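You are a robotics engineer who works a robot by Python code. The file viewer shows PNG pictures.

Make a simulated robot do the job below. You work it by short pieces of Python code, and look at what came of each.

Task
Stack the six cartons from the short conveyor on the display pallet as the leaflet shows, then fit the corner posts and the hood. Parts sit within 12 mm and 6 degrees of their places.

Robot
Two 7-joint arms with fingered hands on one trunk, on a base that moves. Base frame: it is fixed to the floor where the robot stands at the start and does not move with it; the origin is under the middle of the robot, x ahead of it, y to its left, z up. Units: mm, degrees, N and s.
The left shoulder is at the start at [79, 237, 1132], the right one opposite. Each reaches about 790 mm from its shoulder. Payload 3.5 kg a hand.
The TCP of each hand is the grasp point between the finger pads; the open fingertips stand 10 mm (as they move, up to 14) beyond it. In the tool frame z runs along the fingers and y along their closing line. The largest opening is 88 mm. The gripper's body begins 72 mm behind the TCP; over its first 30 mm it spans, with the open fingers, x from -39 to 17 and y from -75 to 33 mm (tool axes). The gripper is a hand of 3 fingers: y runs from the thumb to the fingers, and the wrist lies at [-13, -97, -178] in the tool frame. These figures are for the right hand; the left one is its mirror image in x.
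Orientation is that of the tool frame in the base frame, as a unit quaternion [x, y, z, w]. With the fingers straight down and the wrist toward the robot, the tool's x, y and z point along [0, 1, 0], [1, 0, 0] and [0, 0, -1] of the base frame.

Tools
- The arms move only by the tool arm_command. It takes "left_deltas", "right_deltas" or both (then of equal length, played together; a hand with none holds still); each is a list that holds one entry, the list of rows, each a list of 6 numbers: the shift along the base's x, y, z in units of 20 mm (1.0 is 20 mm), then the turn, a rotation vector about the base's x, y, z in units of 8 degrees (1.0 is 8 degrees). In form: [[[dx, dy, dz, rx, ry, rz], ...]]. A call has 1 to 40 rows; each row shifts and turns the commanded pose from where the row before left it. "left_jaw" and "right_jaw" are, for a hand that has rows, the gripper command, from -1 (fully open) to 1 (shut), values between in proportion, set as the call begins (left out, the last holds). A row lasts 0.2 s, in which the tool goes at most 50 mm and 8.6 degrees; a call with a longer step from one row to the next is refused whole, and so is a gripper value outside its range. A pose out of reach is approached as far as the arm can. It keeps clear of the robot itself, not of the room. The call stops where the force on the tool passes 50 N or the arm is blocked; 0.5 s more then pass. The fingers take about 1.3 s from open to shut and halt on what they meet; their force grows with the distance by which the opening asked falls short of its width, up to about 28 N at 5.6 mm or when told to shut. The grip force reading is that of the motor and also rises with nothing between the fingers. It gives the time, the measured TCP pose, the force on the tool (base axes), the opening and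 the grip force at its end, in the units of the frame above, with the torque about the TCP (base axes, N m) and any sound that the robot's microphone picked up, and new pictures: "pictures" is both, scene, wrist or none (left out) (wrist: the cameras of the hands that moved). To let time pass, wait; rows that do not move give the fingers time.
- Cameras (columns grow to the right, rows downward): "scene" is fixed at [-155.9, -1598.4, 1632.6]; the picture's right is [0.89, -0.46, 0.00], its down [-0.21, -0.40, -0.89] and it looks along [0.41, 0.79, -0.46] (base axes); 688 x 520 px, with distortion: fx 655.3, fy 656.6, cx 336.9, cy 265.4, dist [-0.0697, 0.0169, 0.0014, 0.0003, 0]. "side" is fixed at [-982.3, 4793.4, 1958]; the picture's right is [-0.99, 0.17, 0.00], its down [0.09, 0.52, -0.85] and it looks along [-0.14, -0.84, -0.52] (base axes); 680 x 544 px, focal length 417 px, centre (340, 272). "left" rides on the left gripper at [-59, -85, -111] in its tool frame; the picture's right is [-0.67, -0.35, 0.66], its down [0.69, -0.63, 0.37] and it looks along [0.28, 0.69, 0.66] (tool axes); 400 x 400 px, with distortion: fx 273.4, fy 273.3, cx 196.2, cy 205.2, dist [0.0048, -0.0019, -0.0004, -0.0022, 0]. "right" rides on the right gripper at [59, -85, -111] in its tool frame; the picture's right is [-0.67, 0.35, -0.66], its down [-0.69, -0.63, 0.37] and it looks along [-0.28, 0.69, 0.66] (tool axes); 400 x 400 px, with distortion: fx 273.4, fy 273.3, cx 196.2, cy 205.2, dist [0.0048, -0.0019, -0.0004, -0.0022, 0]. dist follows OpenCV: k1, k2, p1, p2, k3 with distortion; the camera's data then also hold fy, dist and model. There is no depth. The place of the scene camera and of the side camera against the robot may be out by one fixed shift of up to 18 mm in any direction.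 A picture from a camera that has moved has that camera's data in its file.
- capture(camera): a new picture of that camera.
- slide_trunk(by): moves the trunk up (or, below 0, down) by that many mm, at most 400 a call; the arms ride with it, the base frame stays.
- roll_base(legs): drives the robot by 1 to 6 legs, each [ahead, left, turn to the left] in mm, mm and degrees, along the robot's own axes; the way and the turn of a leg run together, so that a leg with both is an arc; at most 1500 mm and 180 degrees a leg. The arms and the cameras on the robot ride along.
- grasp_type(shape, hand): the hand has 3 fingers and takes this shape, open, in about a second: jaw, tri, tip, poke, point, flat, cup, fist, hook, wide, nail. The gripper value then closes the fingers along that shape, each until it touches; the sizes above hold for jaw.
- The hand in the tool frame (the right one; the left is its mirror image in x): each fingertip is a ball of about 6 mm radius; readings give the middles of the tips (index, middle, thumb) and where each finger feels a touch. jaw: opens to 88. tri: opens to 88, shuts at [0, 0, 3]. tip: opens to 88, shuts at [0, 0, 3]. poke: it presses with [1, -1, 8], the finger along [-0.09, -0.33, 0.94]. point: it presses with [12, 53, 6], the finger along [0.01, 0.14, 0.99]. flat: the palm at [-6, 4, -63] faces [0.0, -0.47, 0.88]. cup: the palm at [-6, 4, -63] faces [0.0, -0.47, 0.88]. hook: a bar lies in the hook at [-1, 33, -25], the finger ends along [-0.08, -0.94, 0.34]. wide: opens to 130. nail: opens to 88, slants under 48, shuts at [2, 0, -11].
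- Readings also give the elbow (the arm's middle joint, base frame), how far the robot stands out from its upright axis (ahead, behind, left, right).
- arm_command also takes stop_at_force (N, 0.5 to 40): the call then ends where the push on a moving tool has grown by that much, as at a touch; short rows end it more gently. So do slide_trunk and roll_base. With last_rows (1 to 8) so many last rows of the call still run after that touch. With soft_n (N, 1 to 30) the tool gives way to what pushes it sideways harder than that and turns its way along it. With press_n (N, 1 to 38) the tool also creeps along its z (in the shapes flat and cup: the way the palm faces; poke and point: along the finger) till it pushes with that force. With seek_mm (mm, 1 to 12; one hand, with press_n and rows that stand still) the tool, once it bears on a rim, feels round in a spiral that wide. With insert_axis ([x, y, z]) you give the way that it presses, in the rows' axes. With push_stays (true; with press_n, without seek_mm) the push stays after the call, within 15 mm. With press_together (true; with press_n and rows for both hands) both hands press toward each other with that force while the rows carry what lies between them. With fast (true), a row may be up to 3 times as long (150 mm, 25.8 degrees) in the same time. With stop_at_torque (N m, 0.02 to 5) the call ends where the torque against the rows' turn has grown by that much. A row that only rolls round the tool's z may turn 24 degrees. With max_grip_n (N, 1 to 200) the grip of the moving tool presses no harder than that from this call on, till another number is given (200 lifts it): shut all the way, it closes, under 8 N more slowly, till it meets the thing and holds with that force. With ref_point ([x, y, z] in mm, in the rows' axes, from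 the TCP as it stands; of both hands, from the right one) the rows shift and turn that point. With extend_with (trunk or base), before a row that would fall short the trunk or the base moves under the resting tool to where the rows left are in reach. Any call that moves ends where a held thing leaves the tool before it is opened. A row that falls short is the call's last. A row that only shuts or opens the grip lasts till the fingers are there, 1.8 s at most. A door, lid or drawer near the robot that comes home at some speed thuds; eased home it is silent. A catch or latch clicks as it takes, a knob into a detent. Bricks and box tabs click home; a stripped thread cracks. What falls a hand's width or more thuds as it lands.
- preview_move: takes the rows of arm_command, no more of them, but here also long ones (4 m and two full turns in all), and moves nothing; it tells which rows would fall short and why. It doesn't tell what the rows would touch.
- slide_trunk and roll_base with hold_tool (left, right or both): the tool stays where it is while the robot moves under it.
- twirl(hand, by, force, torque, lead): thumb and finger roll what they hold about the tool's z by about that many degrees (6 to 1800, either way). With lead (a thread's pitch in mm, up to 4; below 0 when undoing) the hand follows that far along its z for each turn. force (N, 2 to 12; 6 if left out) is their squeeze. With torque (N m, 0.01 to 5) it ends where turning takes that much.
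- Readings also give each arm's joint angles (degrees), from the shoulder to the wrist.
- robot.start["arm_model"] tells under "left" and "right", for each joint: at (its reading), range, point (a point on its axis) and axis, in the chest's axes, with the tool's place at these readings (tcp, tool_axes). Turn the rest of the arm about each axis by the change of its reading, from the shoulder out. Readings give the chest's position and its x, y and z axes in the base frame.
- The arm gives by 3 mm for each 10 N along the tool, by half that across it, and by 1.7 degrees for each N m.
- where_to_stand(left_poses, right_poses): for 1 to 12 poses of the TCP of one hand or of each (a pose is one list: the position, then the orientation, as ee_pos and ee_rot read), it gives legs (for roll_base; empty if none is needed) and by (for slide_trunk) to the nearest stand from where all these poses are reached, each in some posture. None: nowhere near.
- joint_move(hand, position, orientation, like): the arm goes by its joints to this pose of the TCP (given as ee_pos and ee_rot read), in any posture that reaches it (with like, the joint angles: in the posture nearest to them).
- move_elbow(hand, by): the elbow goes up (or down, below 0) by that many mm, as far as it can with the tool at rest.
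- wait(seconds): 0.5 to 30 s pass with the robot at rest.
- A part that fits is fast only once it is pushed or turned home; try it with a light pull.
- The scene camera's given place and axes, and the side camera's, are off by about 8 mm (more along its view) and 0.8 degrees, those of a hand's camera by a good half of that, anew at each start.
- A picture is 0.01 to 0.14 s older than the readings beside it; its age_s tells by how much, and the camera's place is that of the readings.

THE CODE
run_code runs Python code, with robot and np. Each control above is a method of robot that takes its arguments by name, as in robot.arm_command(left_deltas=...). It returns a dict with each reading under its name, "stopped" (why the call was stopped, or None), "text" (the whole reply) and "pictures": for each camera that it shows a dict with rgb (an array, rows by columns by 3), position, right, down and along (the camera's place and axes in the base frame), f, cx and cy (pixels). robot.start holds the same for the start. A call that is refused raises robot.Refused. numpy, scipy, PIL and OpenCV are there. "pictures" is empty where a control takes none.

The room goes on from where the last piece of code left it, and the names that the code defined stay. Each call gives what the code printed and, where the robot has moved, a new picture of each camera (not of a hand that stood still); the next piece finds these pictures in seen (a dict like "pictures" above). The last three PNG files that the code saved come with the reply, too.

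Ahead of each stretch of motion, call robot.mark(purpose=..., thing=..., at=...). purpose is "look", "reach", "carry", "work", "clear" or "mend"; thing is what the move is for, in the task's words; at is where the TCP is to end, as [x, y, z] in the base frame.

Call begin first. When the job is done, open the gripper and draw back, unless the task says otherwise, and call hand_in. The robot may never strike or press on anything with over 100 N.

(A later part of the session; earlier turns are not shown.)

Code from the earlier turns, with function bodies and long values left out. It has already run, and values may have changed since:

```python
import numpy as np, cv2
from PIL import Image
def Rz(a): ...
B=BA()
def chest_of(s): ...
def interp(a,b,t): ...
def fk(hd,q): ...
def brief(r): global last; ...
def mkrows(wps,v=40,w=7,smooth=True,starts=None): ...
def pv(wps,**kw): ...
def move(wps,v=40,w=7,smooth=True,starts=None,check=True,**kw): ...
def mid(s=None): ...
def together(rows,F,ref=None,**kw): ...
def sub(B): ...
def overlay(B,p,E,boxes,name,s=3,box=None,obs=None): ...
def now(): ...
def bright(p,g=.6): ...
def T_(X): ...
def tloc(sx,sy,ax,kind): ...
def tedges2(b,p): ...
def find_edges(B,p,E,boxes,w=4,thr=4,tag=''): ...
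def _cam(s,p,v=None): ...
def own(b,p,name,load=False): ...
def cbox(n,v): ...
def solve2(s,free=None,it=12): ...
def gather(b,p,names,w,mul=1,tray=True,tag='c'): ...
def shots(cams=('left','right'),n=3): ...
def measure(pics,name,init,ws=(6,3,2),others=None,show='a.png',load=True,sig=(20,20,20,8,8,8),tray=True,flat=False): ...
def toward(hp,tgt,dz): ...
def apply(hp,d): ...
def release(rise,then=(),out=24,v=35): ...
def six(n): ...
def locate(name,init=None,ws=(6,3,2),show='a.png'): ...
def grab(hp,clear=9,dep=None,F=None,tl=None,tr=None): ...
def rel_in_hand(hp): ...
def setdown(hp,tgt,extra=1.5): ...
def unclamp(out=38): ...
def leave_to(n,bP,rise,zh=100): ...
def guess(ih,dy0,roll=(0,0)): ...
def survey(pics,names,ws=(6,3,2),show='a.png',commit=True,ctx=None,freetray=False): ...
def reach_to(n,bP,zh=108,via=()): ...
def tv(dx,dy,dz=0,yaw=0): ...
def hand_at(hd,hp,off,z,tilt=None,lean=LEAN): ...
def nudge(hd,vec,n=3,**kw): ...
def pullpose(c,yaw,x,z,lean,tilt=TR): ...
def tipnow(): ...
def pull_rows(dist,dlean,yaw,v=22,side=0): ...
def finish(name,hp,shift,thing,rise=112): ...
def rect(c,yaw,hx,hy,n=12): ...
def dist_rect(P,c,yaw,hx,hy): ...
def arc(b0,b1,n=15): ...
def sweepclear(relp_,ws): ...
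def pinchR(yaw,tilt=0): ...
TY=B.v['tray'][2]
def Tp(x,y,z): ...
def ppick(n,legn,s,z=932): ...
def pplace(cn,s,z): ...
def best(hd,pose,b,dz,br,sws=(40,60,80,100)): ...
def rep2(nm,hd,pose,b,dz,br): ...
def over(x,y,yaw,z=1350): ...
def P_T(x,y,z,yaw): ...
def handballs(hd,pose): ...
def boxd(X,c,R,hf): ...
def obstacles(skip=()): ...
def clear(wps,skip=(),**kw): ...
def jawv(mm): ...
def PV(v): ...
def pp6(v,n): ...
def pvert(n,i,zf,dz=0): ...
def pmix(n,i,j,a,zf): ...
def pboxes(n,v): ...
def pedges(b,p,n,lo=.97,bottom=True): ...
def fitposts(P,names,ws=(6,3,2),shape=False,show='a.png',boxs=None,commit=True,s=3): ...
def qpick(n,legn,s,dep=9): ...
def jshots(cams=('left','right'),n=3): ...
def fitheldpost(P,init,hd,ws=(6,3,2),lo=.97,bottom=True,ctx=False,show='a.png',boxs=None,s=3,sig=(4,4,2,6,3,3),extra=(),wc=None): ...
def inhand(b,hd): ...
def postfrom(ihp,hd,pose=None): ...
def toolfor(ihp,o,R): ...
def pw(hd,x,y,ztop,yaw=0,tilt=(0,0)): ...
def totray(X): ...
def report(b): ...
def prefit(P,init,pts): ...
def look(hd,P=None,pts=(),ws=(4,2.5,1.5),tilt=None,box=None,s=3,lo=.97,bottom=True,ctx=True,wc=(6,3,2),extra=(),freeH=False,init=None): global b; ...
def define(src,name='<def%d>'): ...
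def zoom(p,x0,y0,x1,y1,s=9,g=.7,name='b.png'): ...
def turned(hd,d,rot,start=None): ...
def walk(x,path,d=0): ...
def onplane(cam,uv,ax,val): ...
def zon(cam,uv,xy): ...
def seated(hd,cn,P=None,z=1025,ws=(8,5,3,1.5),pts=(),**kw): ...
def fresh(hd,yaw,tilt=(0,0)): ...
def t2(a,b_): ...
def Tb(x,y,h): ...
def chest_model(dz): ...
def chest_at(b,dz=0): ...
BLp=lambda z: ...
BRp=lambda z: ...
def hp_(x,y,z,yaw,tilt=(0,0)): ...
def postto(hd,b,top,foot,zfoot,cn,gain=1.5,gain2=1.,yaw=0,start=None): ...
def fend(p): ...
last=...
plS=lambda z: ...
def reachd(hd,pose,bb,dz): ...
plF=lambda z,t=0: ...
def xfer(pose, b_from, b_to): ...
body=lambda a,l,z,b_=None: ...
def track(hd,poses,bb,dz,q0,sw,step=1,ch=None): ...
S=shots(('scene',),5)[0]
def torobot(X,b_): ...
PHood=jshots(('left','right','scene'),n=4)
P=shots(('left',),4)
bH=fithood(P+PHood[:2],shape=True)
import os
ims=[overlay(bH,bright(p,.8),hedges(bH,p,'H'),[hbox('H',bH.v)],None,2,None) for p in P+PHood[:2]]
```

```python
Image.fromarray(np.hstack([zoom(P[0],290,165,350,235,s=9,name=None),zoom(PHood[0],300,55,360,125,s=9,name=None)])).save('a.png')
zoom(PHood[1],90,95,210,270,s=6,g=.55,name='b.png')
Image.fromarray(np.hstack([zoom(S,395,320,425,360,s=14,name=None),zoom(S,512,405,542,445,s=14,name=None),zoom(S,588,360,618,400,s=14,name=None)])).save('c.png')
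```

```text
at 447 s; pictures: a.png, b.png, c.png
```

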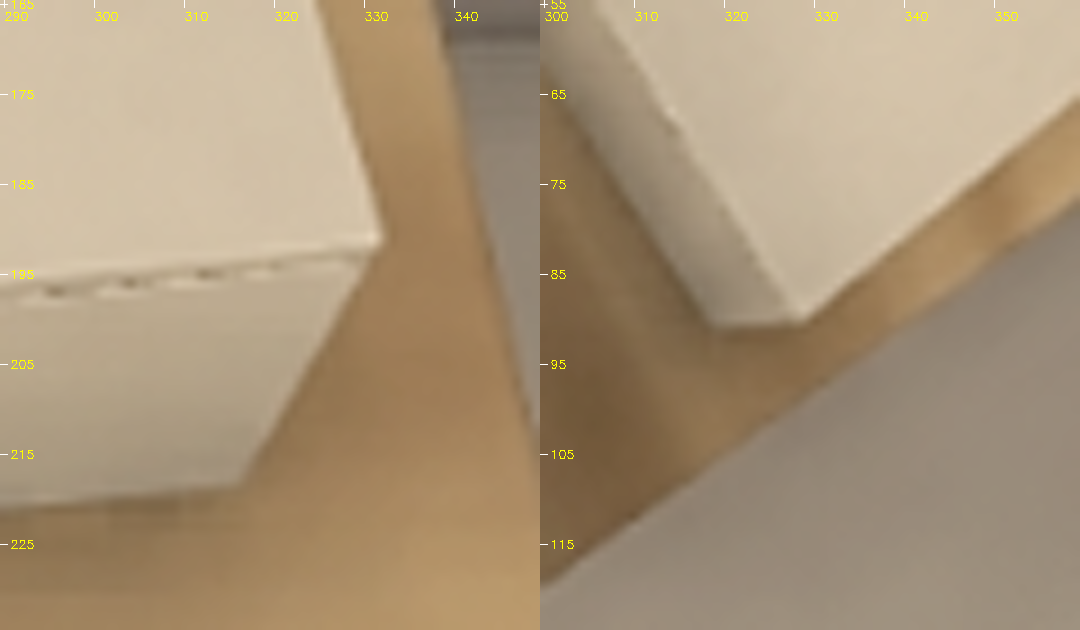

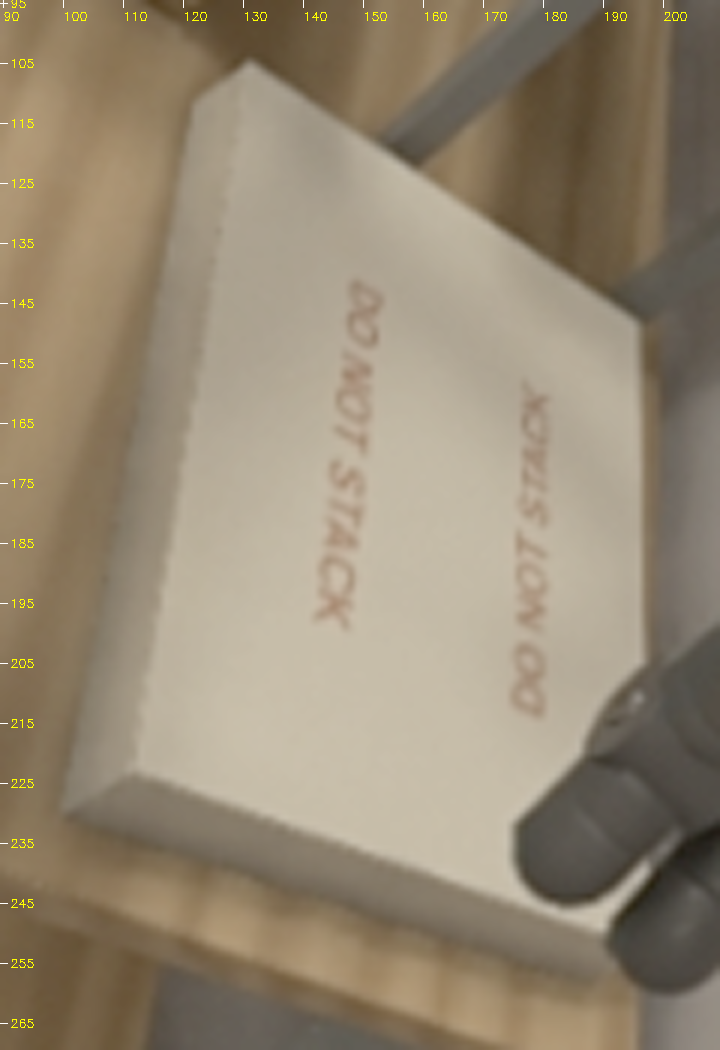

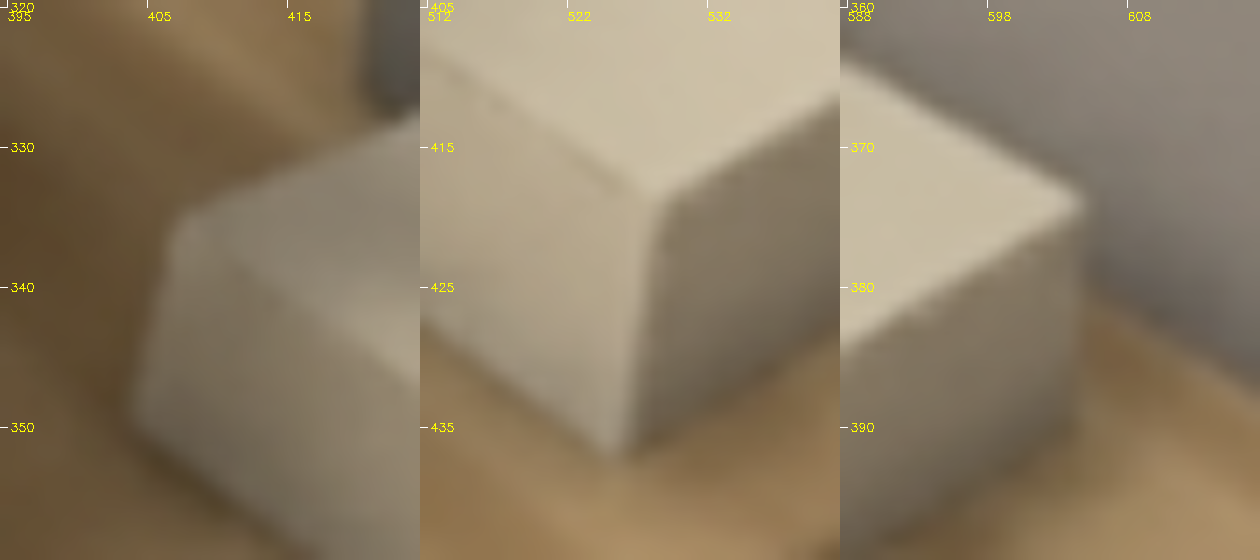

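```python
define('''
def hv_(n,sx,sy,zf):
    def f(v):
        o,R=pp6(v,n); D=v['hD']; return o+R@np.array([sx*(D[0]/2+zf*D[3]),sy*(D[1]/2+zf*D[3]),-zf*D[2]])
    return f
def hbox(n,v):
    o,R=pp6(v,n); D=v['hD']; return (o+R@[0,0,-D[2]/2],R,D[:3]/2)
def hedges(b,p,n):
    o,R=pp6(b.v,n); D=b.v['hD']; cl=R.T@(b.cam(p)['position']-o); E=[]; k_=cl[2]*D[3]/D[2]
    fx={s:cl[0]*s+k_>D[0]/2 for s in (-1,1)}; fy={s:cl[1]*s+k_>D[1]/2 for s in (-1,1)}
    for s in (-1,1):
        for a,c,vis,k in (((s,-1),(s,1),fx[s],36),((-1,s),(1,s),fy[s],28)):
            E.append((hv_(n,*a,0),hv_(n,*c,0),k,'grad',3 if vis else 1))
            if vis: E.append((hv_(n,*a,1),hv_(n,*c,1),k,'grad',1))
        for t in (-1,1):
            if fx[s]!=fy[t]: E.append((hv_(n,s,t,0),hv_(n,s,t,1),5,'grad',1))
    return E
def fithood(P,n='H',ws=(8,5,3,1.5),sig=(10,10,3,3,.2,.2),shape=False,show='a.png',commit=True,pts=()):
    b=sub(B); b.par(n,B.v[n],sig); fr=[n]
    if shape: b.par('hD',B.v['hD'],(3,3,3,5)); fr.append('hD')
    for p in P:
        if p['cam']!='scene': own(b,p,p['own']); b.par(p['own'],np.zeros(6),[2,2,2,.3,.3,.3]); fr.append(p['own'])
    for i,k,uv in pts: b.pt(P[i],hv_(n,*k),uv,.5)
    man=list(b.obs)
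    if pts: b.solve(fr)
    for w in ws:
        bx=[hbox(n,b.v)]; EE=[hedges(b,p,n) if p['cam']!='scene' else [] for p in P]
        b.obs=man+sum([find_edges(b,p,e,bx,w) for p,e in zip(P,EE)],[]); b.solve(fr)
    if show: Image.fromarray(np.hstack([overlay(b,bright(p,.8),e,bx,None,2,None) for p,e in zip(P,EE) if p['cam']!='scene'][-2:])).save(show)
    print('hood tray',totray(b.v[n][:3]).round(1),'yaw',round(b.v[n][3]-TY,2),'tilt',b.v[n][4:].round(2),'sd',b.sd[n].round(1),b.v['hD'].round(1),b.stat)
    if commit: B.par(n,b.v[n])
    return b
''')
B.par('hD',np.array([288.9,420.7,47.5,6.])); B.par('H',np.r_[869.4,-544.6,665.5,7.8,0,0])
pts=[(2,(-1,-1,0),(332.2,191.5)),(2,(-1,-1,1),(316.3,218.5)),(0,(-1,-1,0),(328.7,90.3)),(0,(-1,-1,1),(318.7,91)),
 (3,(-1,1,0),(131,104)),(3,(-1,1,1),(121.7,112)),(3,(-1,-1,0),(112,223)),(3,(-1,-1,1),(99.7,229.7)),(3,(1,1,0),(196.7,148.3)),
 (1,(-1,1,0),(407,335.3)),(1,(-1,1,1),(403.7,350)),(1,(-1,-1,0),(528.5,418.5)),(1,(-1,-1,1),(525.5,437.5)),(1,(1,-1,0),(605,374)),(1,(1,-1,1),(604.5,390.5))]
bH=fithood([PHood[0],S,P[0],PHood[1]],shape=True,pts=pts,ws=(2,1.5)); B.par('hD',bH.v['hD']); print(bH.sd['hD'],[bH.v[p['own']].round(1) for p in (PHood[0],P[0],PHood[1])])
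```

```text
hood tray [ 333.  -468.2  666.3] yaw 3.22 tilt [-0.19 -0.01] sd [1.4 1.4 1.2 0.1 0.1 0.1] [287.1 421.7  48.8   4.9] (312, 0.21, 0.0)
[1.06052589 1.29557965 0.56532192 0.23887872] [array([ 0.8, -0.1, -0.5, -0. , -0.2, -0.1]), array([ 1.1, -1.8, -0.5, -0.2, -0. , -0. ]), array([-0.1, -0.3,  0.8,  0.1, -0.1,  0. ])]
at 447 s; pictures: a.png
```

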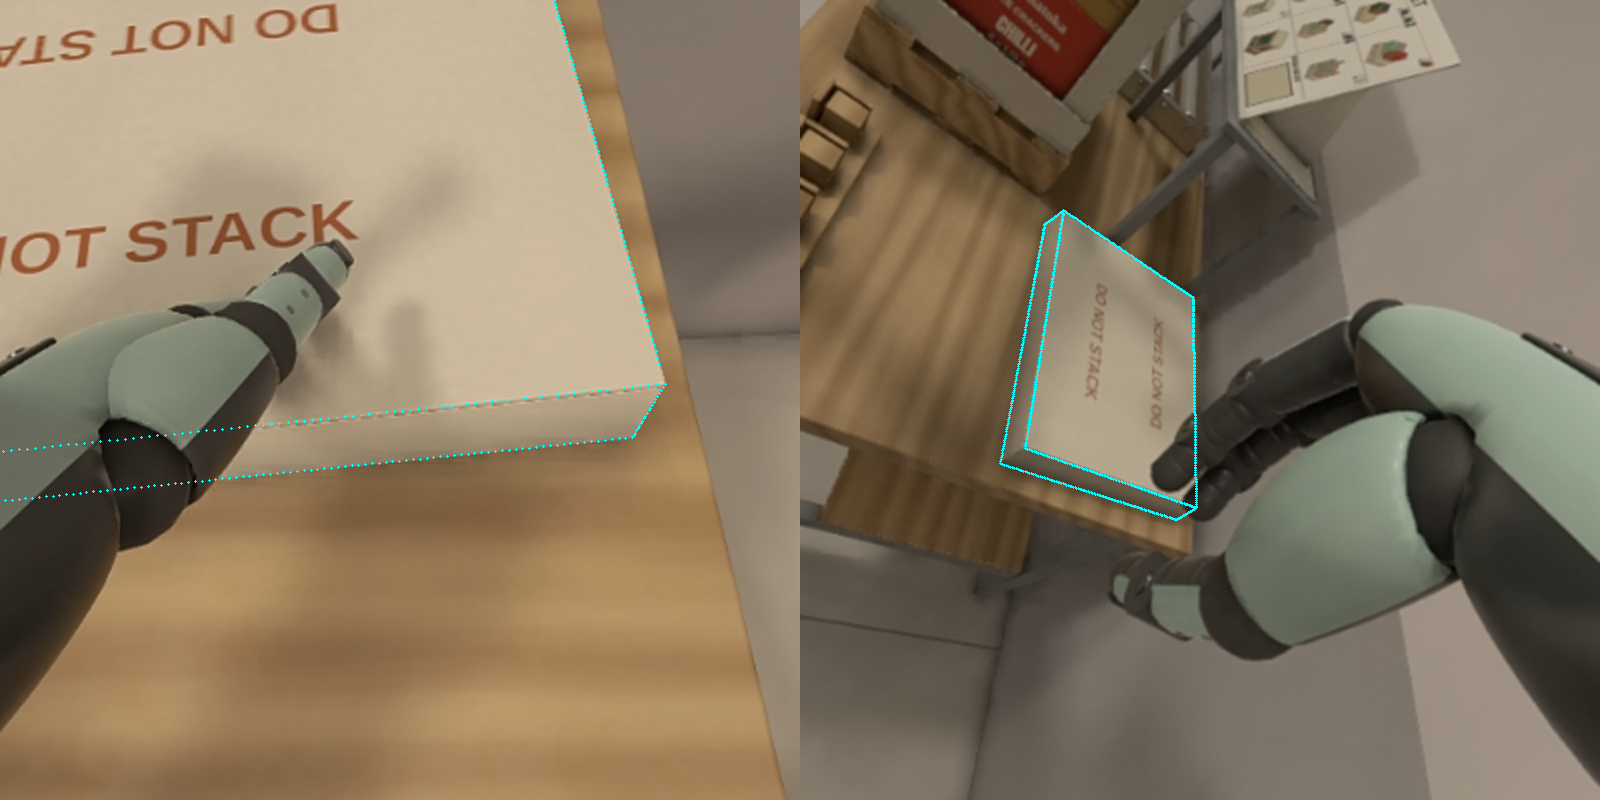

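```python
define('''
def hgrip(H,xo,tl,tr,ll,lr,out=0,dzl=0,dzr=0,depth=22):
    D=B.v['hD']; psi=H[3]; c=H[:3]+Rz(psi)@np.array([xo,0,0]); W={}
    for hd,t,l,dz_ in (('left',tl,ll,dzl),('right',tr,lr,dzr)):
        half=D[1]/2+depth*max(D[3]/D[2],np.tan(np.radians(-l))/np.cos(np.radians(t)))
        W[hd]=clamp(c+[0,0,-depth+dz_],psi,half+out,t,l)[hd]
    return W
def tipsin(W): return {h:[totray(W[h][0]+W[h][1]@t).round().astype(int).tolist() for t in TIPS[h]] for h in W}
''')
H0=B.v['H'].copy(); H1=np.r_[Tp(175,-640,666.3),TY+5,0,0]
N=now()
for (tl,ll) in ((28,-32),(20,-30)):
    G0=hgrip(H0,-108,tl,30,ll,2,depth=19); G1=hgrip(H1,-108,tl,30,ll,2,depth=19)
    print(tipsin(G0))
    up=(N['left'][0]+[0,0,22],N['left'][1])
    Gh=hgrip(H0,-108,tl,30,ll,2,out=14,dzl=42,dzr=42,depth=19)
    wps=[{'left':up,'right':interp(N['right'],Gh['right'],.1)},Gh,G0,G1]
    _,path=mkrows(wps)
    for hd in ('left','right'): track(hd,[q[hd] for q in path],last[hd+'_joint angles'],85,3)
    pv(wps); clear(wps)
```

```text
{'left': [[218, -243, 659], [204, -239, 642], [224, -264, 699]], 'right': [[245, -695, 655], [232, -694, 637], [247, -698, 700]]}
   0 [74, 55, -62, 86, -123, 62, -120] 41  elb [-154, -354, 932] wr [87, -504, 886] clr 93
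   3 [69, 61, -56, 84, -127, 63, -110] 37  elb [-183, -328, 935] wr [81, -435, 891] clr 74
   6 [67, 63, -51, 75, -130, 64, -100] 33  elb [-196, -318, 935] wr [83, -368, 890] clr 70
   9 [68, 61, -52, 61, -132, 63, -93] 32  elb [-186, -326, 931] wr [96, -316, 876] clr 60
   12 [56, 64, -48, 86, -149, 69, -72] 15  elb [-229, -307, 910] wr [39, -389, 847] clr 72
   15 [50, 67, -50, 112, -166, 83, -55] -1  elb [-256, -296, 904] wr [-38, -474, 847] clr 92
   17 [50, 67, -53, 119, -171, 88, -50] -7  elb [-256, -296, 903] wr [-66, -505, 847] clr 92
   0 [68, 70, -52, 117, -113, 71, -49] 26  elb [-80, -1231, 960] wr [48, -974, 952] clr 717
   3 [77, 58, -63, 107, -124, 65, -41] 36  elb [-37, -1171, 952] wr [71, -906, 931] clr 649
   6 [84, 45, -70, 94, -133, 59, -36] 31  elb [-12, -1104, 943] wr [94, -839, 907] clr 583
   9 [87, 31, -74, 75, -138, 51, -34] 26  elb [-5, -1031, 929] wr [115, -776, 870] clr 520
   12 [78, 41, -75, 94, -150, 53, -24] 13  elb [-21, -1095, 909] wr [63, -829, 842] clr 572
   15 [65, 57, -70, 117, -160, 57, -22] 3  elb [-66, -1189, 903] wr [-8, -914, 842] clr 657
   17 [58, 62, -66, 124, -163, 58, -23] 1  elb [-93, -1220, 901] wr [-34, -945, 842] clr 689
18 rows: every row is in reach
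{'l-stack': (45, 2), 'l-tray': (40, 2)}
{'left': [[220, -245, 658], [204, -241, 643], [231, -264, 697]], 'right': [[245, -695, 655], [232, -694, 637], [247, -698, 700]]}
   0 [74, 55, -62, 86, -123, 62, -120] 41  elb [-154, -354, 932] wr [87, -504, 886] clr 93
   3 [71, 60, -57, 81, -125, 66, -113] 38  elb [-175, -333, 938] wr [91, -435, 896] clr 76
   6 [71, 61, -54, 69, -127, 71, -108] 37  elb [-179, -328, 943] wr [103, -365, 901] clr 73
   9 [75, 57, -56, 49, -126, 72, -106] 37  elb [-157, -347, 944] wr [123, -309, 893] clr 52
   12 [62, 63, -51, 79, -140, 76, -83] 23  elb [-207, -316, 921] wr [67, -380, 864] clr 72
   15 [55, 67, -50, 107, -154, 86, -64] 9  elb [-239, -300, 914] wr [-10, -465, 864] clr 82
   17 [54, 67, -53, 115, -159, 90, -57] 4  elb [-242, -299, 914] wr [-39, -496, 864] clr 83
   0 [67, 70, -52, 117, -113, 71, -49] 26  elb [-80, -1231, 960] wr [48, -974, 952] clr 717
   3 [77, 58, -63, 107, -124, 65, -41] 36  elb [-37, -1171, 952] wr [71, -906, 931] clr 649
   6 [84, 45, -70, 94, -133, 59, -36] 31  elb [-12, -1104, 943] wr [94, -839, 907] clr 583
   9 [87, 31, -74, 75, -138, 51, -34] 26  elb [-5, -1031, 929] wr [115, -776, 870] clr 520
   12 [78, 41, -75, 94, -150, 53, -24] 13  elb [-21, -1096, 909] wr [63, -829, 842] clr 572
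   15 [65, 57, -70, 117, -160, 57, -22] 3  elb [-66, -1189, 903] wr [-8, -914, 842] clr 657
   17 [58, 62, -66, 124, -163, 58, -23] 1  elb [-93, -1220, 901] wr [-34, -945, 842] clr 689
18 rows: every row is in reach
{'l-stack': (45, 2), 'l-tray': (40, 2)}
at 447 s; pictures: scene, side
```

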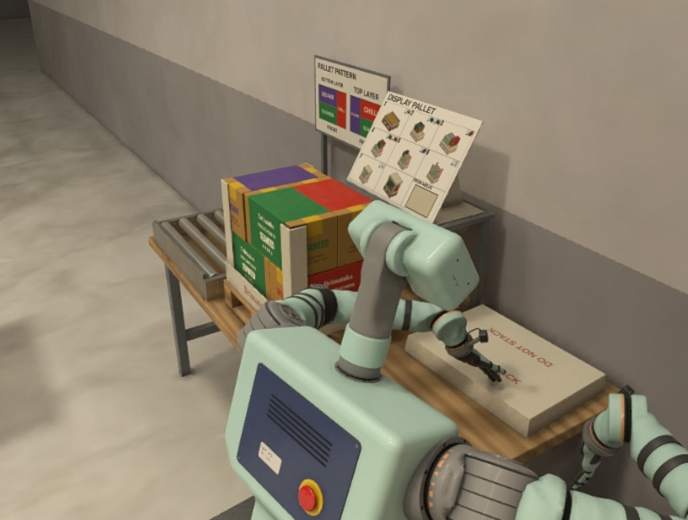

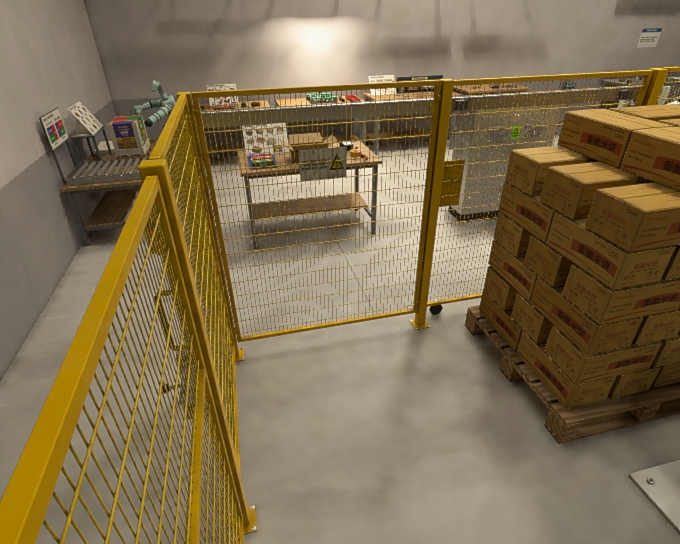

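```python
tl,ll,tr=20,-30,26
G0=hgrip(H0,-108,tl,tr,ll,2,depth=19,out=2)
Gh=hgrip(H0,-108,tl,tr,ll,2,out=13,dzl=44,dzr=44,depth=19); Gm=hgrip(H0,-108,tl,tr,ll,2,out=10,dzl=4,dzr=4,depth=19)
H1=np.r_[Tp(185,-640,666.3),TY+5,0,0]; G1=hgrip(H1,-108,tl-16,tr-16,ll,2,depth=19)
for hd in ('left','right'): track(hd,[interp(G0[hd],G1[hd],t) for t in (0,.33,.66,1)],last[hd+'_joint angles'],85)
N=now(); up=(N['left'][0]+[0,0,26],N['left'][1])
robot.mark(purpose='reach',thing='hood (both ends, near its front)',at=G0['left'][0].round().tolist())
r=move([{'left':up,'right':interp(N['right'],Gh['right'],.1)},Gh],v=30,w=6)
print(tipsin(now()),[totray(np.array(last[h+'_elbow'])).round() for h in N])
P=shots(('left','right'),3); bH=fithood(P,commit=False,sig=(4,4,1,1,.1,.1),ws=(5,3,1.5))
```

```text
0 [74, 54, -56, 46, -126, 68, -105] 38  elb [-153, -356, 930] wr [124, -316, 864] clr 60
   1 [68, 60, -54, 71, -137, 80, -91] 27  elb [-184, -329, 927] wr [94, -374, 871] clr 76
   2 [65, 62, -54, 87, -142, 91, -82] 21  elb [-196, -321, 926] wr [64, -432, 877] clr 73
   3 [66, 62, -57, 99, -145, 101, -73] 18  elb [-194, -323, 925] wr [34, -492, 881] clr 73
   0 [86, 27, -75, 67, -130, 49, -39] 33  elb [-8, -1011, 920] wr [129, -768, 850] clr 511
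   1 [81, 39, -73, 85, -131, 55, -38] 32  elb [-13, -1080, 920] wr [102, -824, 859] clr 568
   2 [75, 50, -69, 99, -129, 59, -39] 34  elb [-32, -1141, 920] wr [76, -881, 867] clr 624
   3 [67, 60, -62, 110, -125, 63, -44] 33  elb [-65, -1198, 920] wr [50, -939, 873] clr 682
t 450.2 stopped: None base [108.4, -949.4, 12.6] chest [177.6, -931.1, 1015.8]
  l [722.9, -403.0, 721.7] F [-0.3, -0.2, -0.1] T [0.02, -0.02, -0.02] q [75, 60, -56, 53, -124, 74, -105] elb [358, -449, 954]
  r [754.1, -741.8, 750.8] F [0.1, 0.2, 0.3] T [0.01, 0.0, 0.02] q [84, 30, -64, 75, -138, 62, -44] elb [573, -1135, 918]
  | left joints allow a turn about the tool's z of: [60.0, -20.0]
  | right joints allow a turn about the tool's z of: [60.0, -30.0]
   err l [-3.5 -4.2 -0.6] [-2.2  0.2  0.2]
   err r [-0.8  0.8 -0.2] [-0.3  0.1 -0.1]
{'left': [[215, -237, 698], [199, -233, 684], [226, -254, 738]], 'right': [[245, -708, 699], [231, -706, 682], [250, -710, 743]]} [array([-166., -333.,  954.]), array([   -6., -1034.,   918.])]
hood tray [ 333.3 -468.5  666.3] yaw 3.81 tilt [-0.15 -0.01] sd [2.1 1.6 1.  0.3 0.1 0.1] [287.1 421.7  48.8   4.9] (38, 0.28, 0.0)
at 450 s; pictures: scene, right, left, side, a.png
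```

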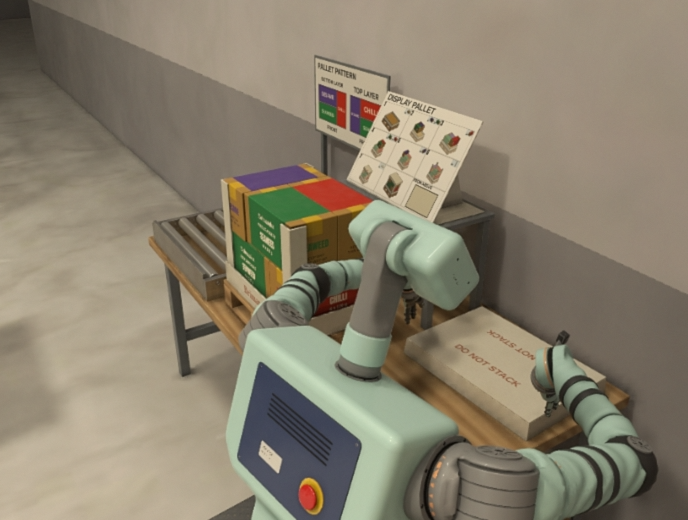

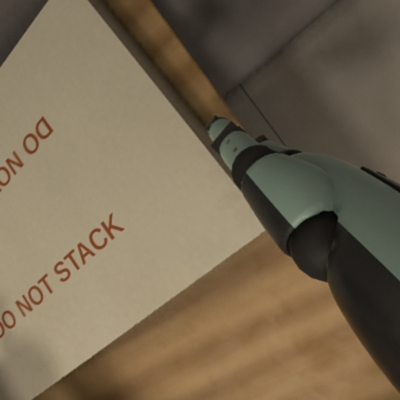

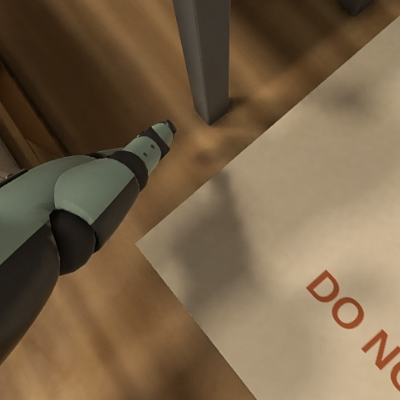

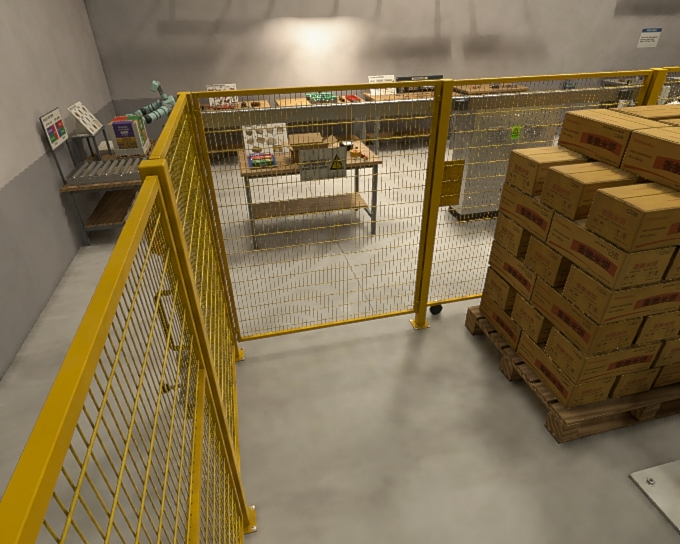

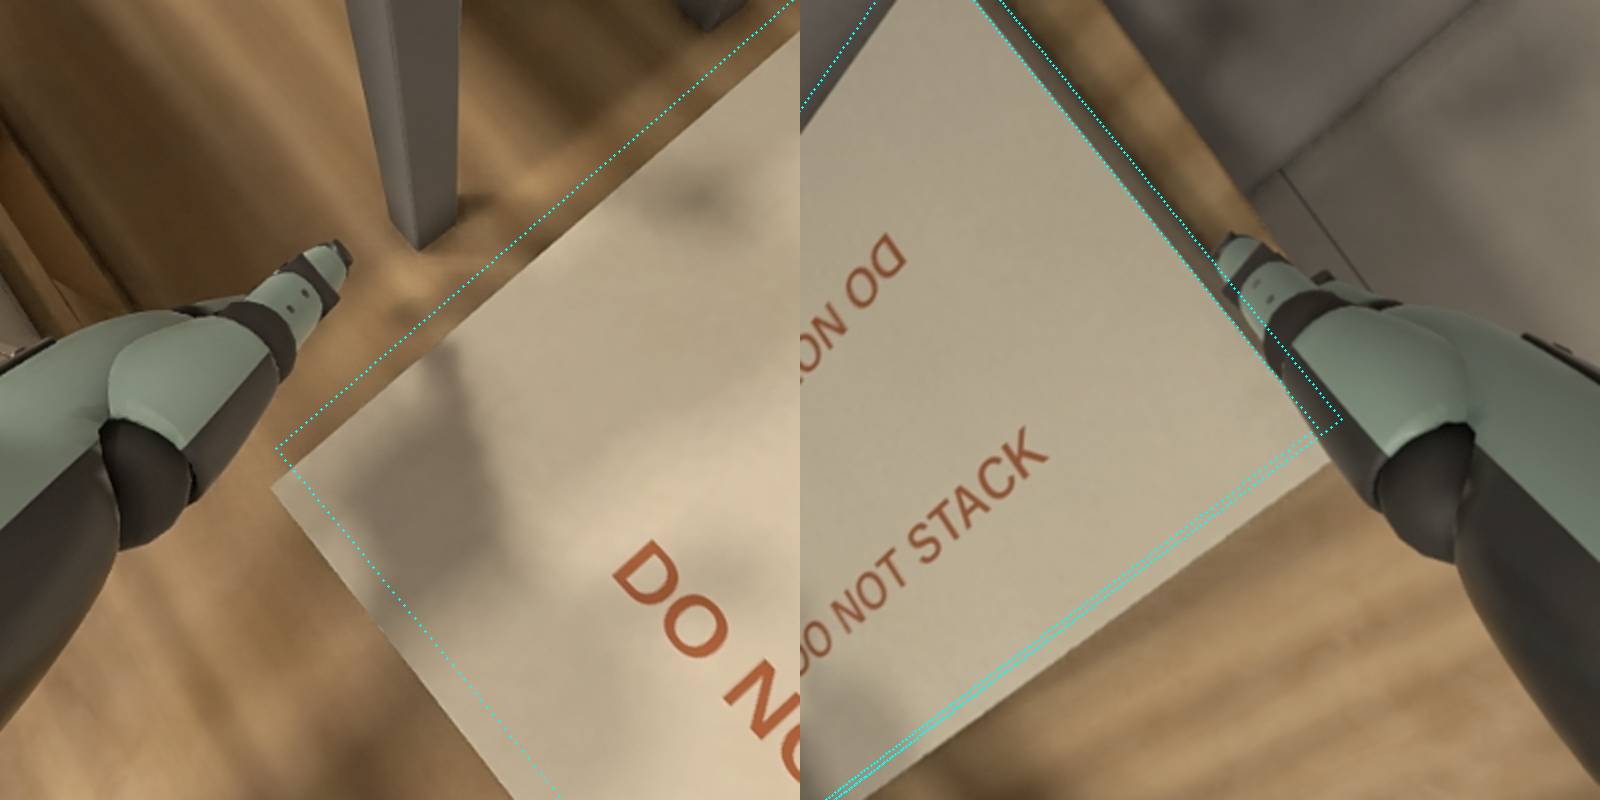

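```python
c_=robot.capture(camera='left'); print(c_['text'][:600])
print(c_['pictures']['left']['position'],P[0]['position'])
B.v['H'][:2]+=(Rz(TY)@[-9,-8,0])[:2]
bH=fithood(P,commit=True,sig=(10,10,1,2,.1,.1),ws=(9,5,3,1.5),pts=[(0,(-1,1,0),(136,244))])
print([bH.v[p['own']].round(1) for p in P])
ch=chest_of(last); pts_=fk('left',last['left_joint angles'])[2]@ch[1].T+ch[0]; print([totray(q).round() for q in pts_[[1,3,5]]],armclear(pts_))
```

```text
taken
[ 733.3 -409.   873.6] [ 733.3 -409.   873.6]
hood tray [ 320.8 -474.7  666.3] yaw 3.56 tilt [-0.18 -0.05] sd [1.6 1.6 0.9 0.2 0.1 0.1] [287.1 421.7  48.8   4.9] (142, 0.17, 0.01)
[array([-0.8, -0.7, -0.1, -0.1,  0.1, -0. ]), array([ 0.6, -0.9, -0.3,  0.1, -0.4, -0.1])]
[array([-359., -556., 1012.]), array([-164., -333.,  951.]), array([ 118., -300.,  909.])] 44.48939763758017
at 450 s; pictures: a.png
```

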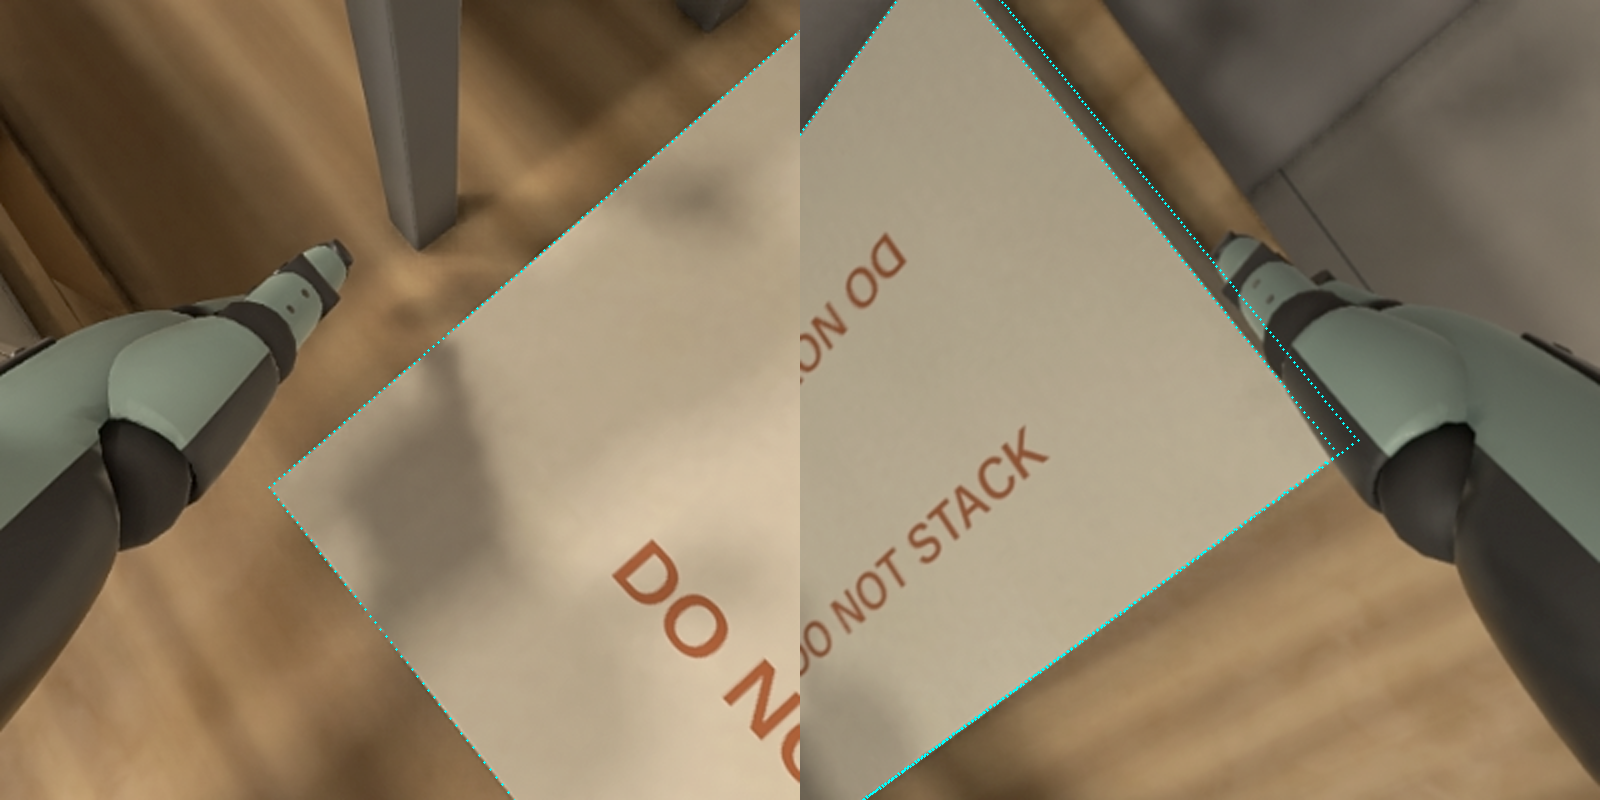

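```python
H0=B.v['H'].copy()
G0=hgrip(H0,-104,tl,tr,ll,2,depth=19,out=0); Gm=hgrip(H0,-104,tl,tr,ll,2,out=9,dzl=12,dzr=12,depth=19)
r=move([Gm,G0],v=14,w=3,stop_at_force=6)
r=together([[0]*6]*4,9)
print(tipsin(now()))
```

```text
t 452.6 stopped: None base [108.4, -949.4, 12.6] chest [177.9, -931.3, 1017.8]
  l [721.4, -418.8, 675.7] F [-0.3, 0.6, 0.0] T [-0.02, 0.0, -0.01] q [71, 57, -54, 55, -130, 70, -99] elb [357, -458, 931]
  r [749.5, -736.4, 708.0] F [0.7, -0.5, 0.0] T [0.0, 0.04, -0.01] q [80, 27, -65, 71, -140, 57, -44] elb [559, -1126, 894]
  | left joints allow a turn about the tool's z of: [50.0, -20.0]
  | right joints allow a turn about the tool's z of: [60.0, -20.0]
   err l [ 1.7  0.7 -2.5] [ 0.4  0.1 -0. ]
   err r [2.9 0.9 1. ] [-0.1 -0.1  0.1]
t 453.9 stopped: None base [108.3, -949.4, 12.6] chest [177.6, -931.4, 1017.8]
  l [720.9, -429.3, 677.2] F [-0.6, 1.8, -0.5] T [0.0, -0.03, -0.01] q [71, 57, -55, 57, -131, 70, -97] elb [355, -463, 929]
  r [746.3, -725.5, 704.9] F [1.3, -1.8, -0.8] T [-0.07, -0.06, 0.01] q [81, 25, -65, 69, -140, 57, -44] elb [559, -1116, 895]
  | left_touch: [[-9.4, 68.6, -28.1], [9.0, 65.1, -34.5], -]
  | right_touch: [[9.6, 79.3, -15.7], [-9.4, 87.7, -13.1], -]
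  | left joints allow a turn about the tool's z of: [50.0, -30.0]
  | right joints allow a turn about the tool's z of: [50.0, -20.0]
  mid [ 751.8 -560.4  646.1] 413.9 [[-10.1, 87.0, 0.3], [9.0, 97.6, -0.4], [-33.1, 50.1, 0.7]] [[10.2, 87.9, 1.3], [-8.8, 97.4, -1.2], [34.0, 49.4, 1.0]]
{'left': [[211, -262, 657], [195, -258, 643], [222, -281, 697]], 'right': [[239, -690, 653], [226, -689, 636], [244, -692, 697]]}
at 454 s; pictures: scene, right, left, side
```

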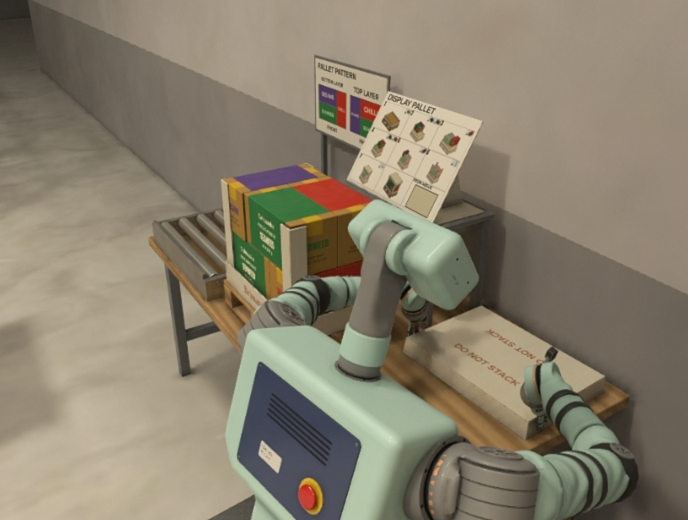

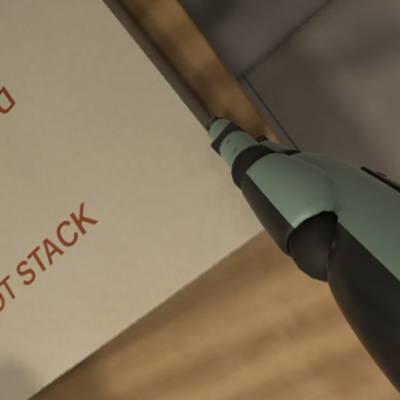

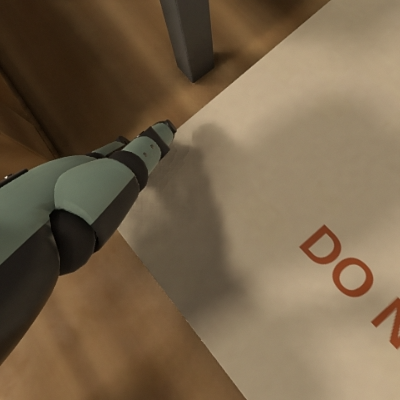

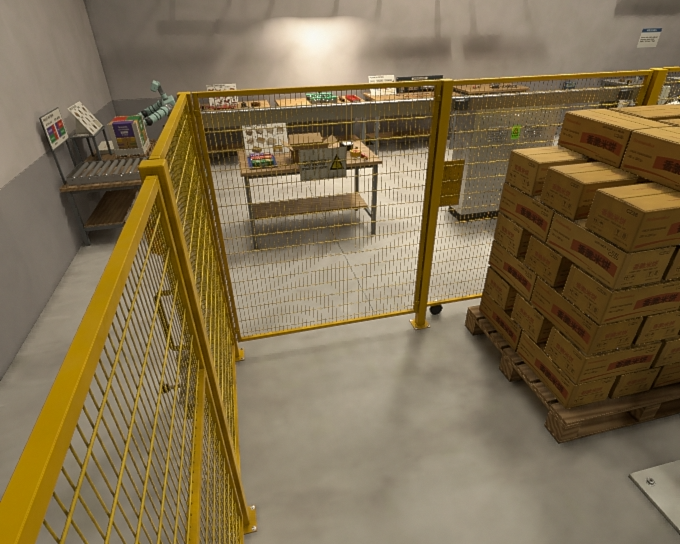

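```python
define('''
def erows(d,w,n):
    s=np.sin(np.linspace(0,np.pi,n+2)[1:-1])**.7; s/=s.sum()
    return [np.r_[np.array(d)*k/20,np.array(w)*k/8].tolist() for k in s]
''')
d=Rz(TY)@np.array([-136,-167,0.]); w=Rz(TY+4.3)@np.array([0,16,0.])+[0,0,1.4]
rows=[[0]*6]*4+erows(d,w,16)
ref=mid()[0]
print(robot.preview_move(left_deltas=[rows],right_deltas=[rows],ref_point=(ref-np.array(last['right_ee_pos'])).tolist())['text'])
robot.mark(purpose='work',thing='hood (slide it clear of the stack and the leaflet stand)',at=(now()['left'][0]+d).round().tolist())
r=together(rows,10)
print(tipsin(now()))
P=shots(('left','right'),3)
B.par('H',np.r_[Tp(185,-640,666.3),TY+5,0,0])
bH=fithood(P,commit=True,sig=(15,15,1,3,.2,.2),ws=(14,9,5,3,1.5))
```

```text
every row is in reach
left fingertips at the last pose, as now bent (base frame): [[603.0, -525.0, 657.0], [584.0, -523.0, 646.0], [627.0, -540.0, 690.0]]
right fingertips at the last pose, as now bent (base frame): [[675.0, -949.0, 651.0], [659.0, -953.0, 638.0], [692.0, -948.0, 693.0]]
t 458.4 stopped: None base [108.4, -949.4, 12.6] chest [177.5, -933.1, 1017.2]
  l [604.7, -608.5, 680.4] F [-1.1, 2.7, 1.0] T [0.06, 0.01, 0.0] q [72, 63, -65, 100, -140, 97, -68] elb [343, -442, 947]
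  r [644.9, -899.8, 711.9] F [0.8, -3.0, 0.8] T [-0.25, -0.08, 0.0] q [68, 58, -62, 110, -128, 65, -42] elb [530, -1296, 916]
  | left_touch: [[-8.6, 69.4, -28.2], -, -]
  | right_touch: [[8.6, 79.2, -16.6], [-8.5, 90.0, -15.0], -]
  | left joints allow a turn about the tool's z of: [270.0, -270.0]
  | right joints allow a turn about the tool's z of: [360.0, -40.0]
  mid [ 629.3 -739.   647.4] 411.3 [[-8.8, 88.0, -1.3], [8.8, 96.7, 0.6], [-33.1, 50.1, 0.7]] [[10.3, 88.7, -0.2], [-7.3, 97.4, -2.0], [34.0, 49.4, 1.0]]
{'left': [[73, -431, 656], [53, -428, 646], [95, -449, 691]], 'right': [[110, -857, 652], [92, -856, 639], [127, -858, 693]]}
hood tray [ 187.  -631.5  666.1] yaw 7.09 tilt [-0.08 -0.03] sd [1.8 1.7 1.  0.2 0.2 0.2] [287.1 421.7  48.8   4.9] (45, 0.23, 0.02)
at 458 s; pictures: scene, right, left, side, a.png
```

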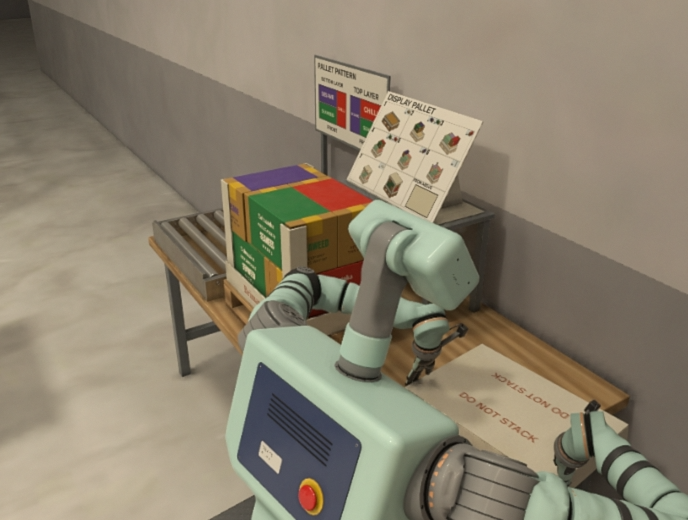

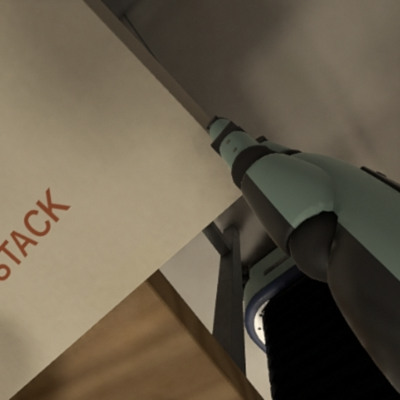

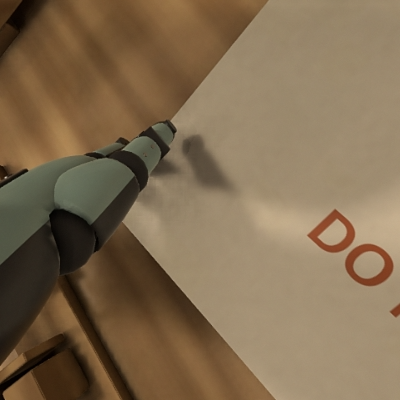

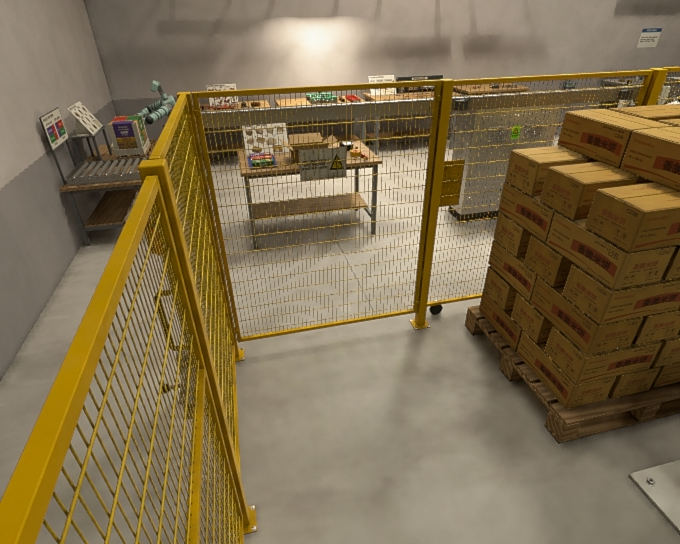

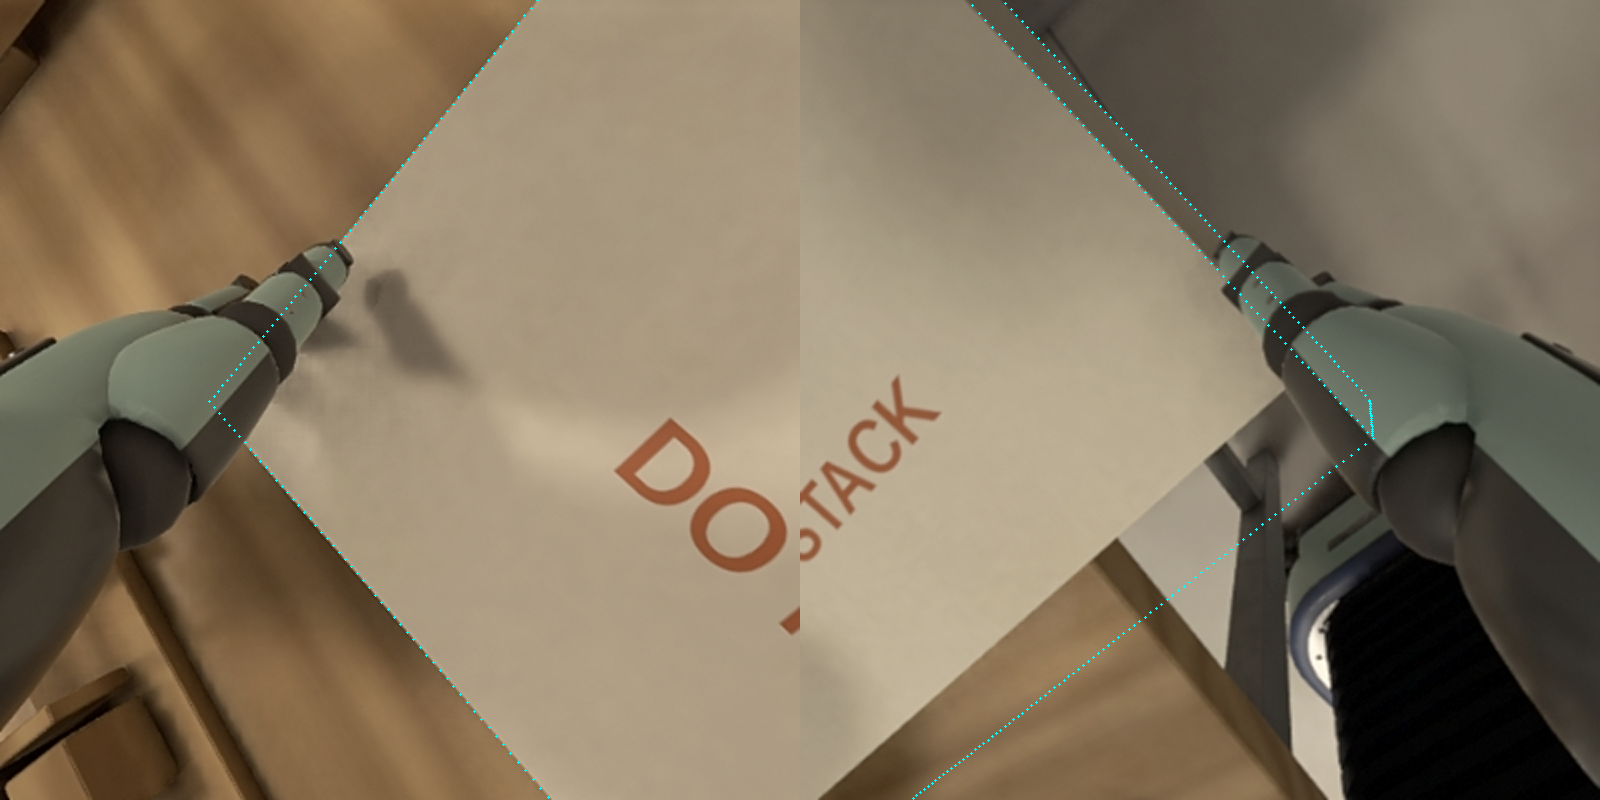

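```python
S2=shots(('scene',),4)[0]; zoom(S2,400,320,650,500,s=5,name='b.png')
bH=sub(B); bH.par('H',B.v['H'],(30,30,10,10,5,5)); fr=['H']
for p in P: own(bH,p,p['own']); bH.par(p['own'],np.zeros(6),[2,2,2,.3,.3,.3]); fr.append(p['own'])
L_=lambda p,a,c,uv: ('l',p,(hv_('H',*a),hv_('H',*c)),np.array(uv,float),.6,'')
bH.obs=[L_(P[1],(-1,-1,0),(-1,1,0),[(10,399),(158,269.5),(241,196)]),L_(P[1],(-1,-1,0),(1,-1,0),[(83,0),(207,132)]),
        L_(P[0],(-1,1,0),(1,1,0),[(269,0),(172,119)]),L_(P[0],(-1,-1,0),(-1,1,0),[(123,221),(275,399)])]
bH.solve(fr); print(totray(bH.v['H'][:3]),bH.v['H'][3]-TY,bH.v['H'][4:],bH.stat,[bH.v[k].round(1) for k in fr[1:]])
Image.fromarray(np.hstack([overlay(bH,bright(p,.8),hedges(bH,p,'H'),[],None,2,None) for p in P])).save('a.png')
Image.fromarray(overlay(bH,bright(S2,.8),hedges(bH,S2,'H'),[],None,5,(400,320,650,500))).save('c.png')
```

```text
[ 202.64949532 -629.07361431  667.80382615] 8.178101578604231 [-0.61834725  0.19428084] (9, 0.24, 0.0) [array([ 0.4, -0.7,  0.1, -0. ,  0. ,  0.1]), array([ 0.7,  0.4, -0.1, -0. , -0.1,  0. ])]
at 458 s; pictures: b.png, a.png, c.png
```

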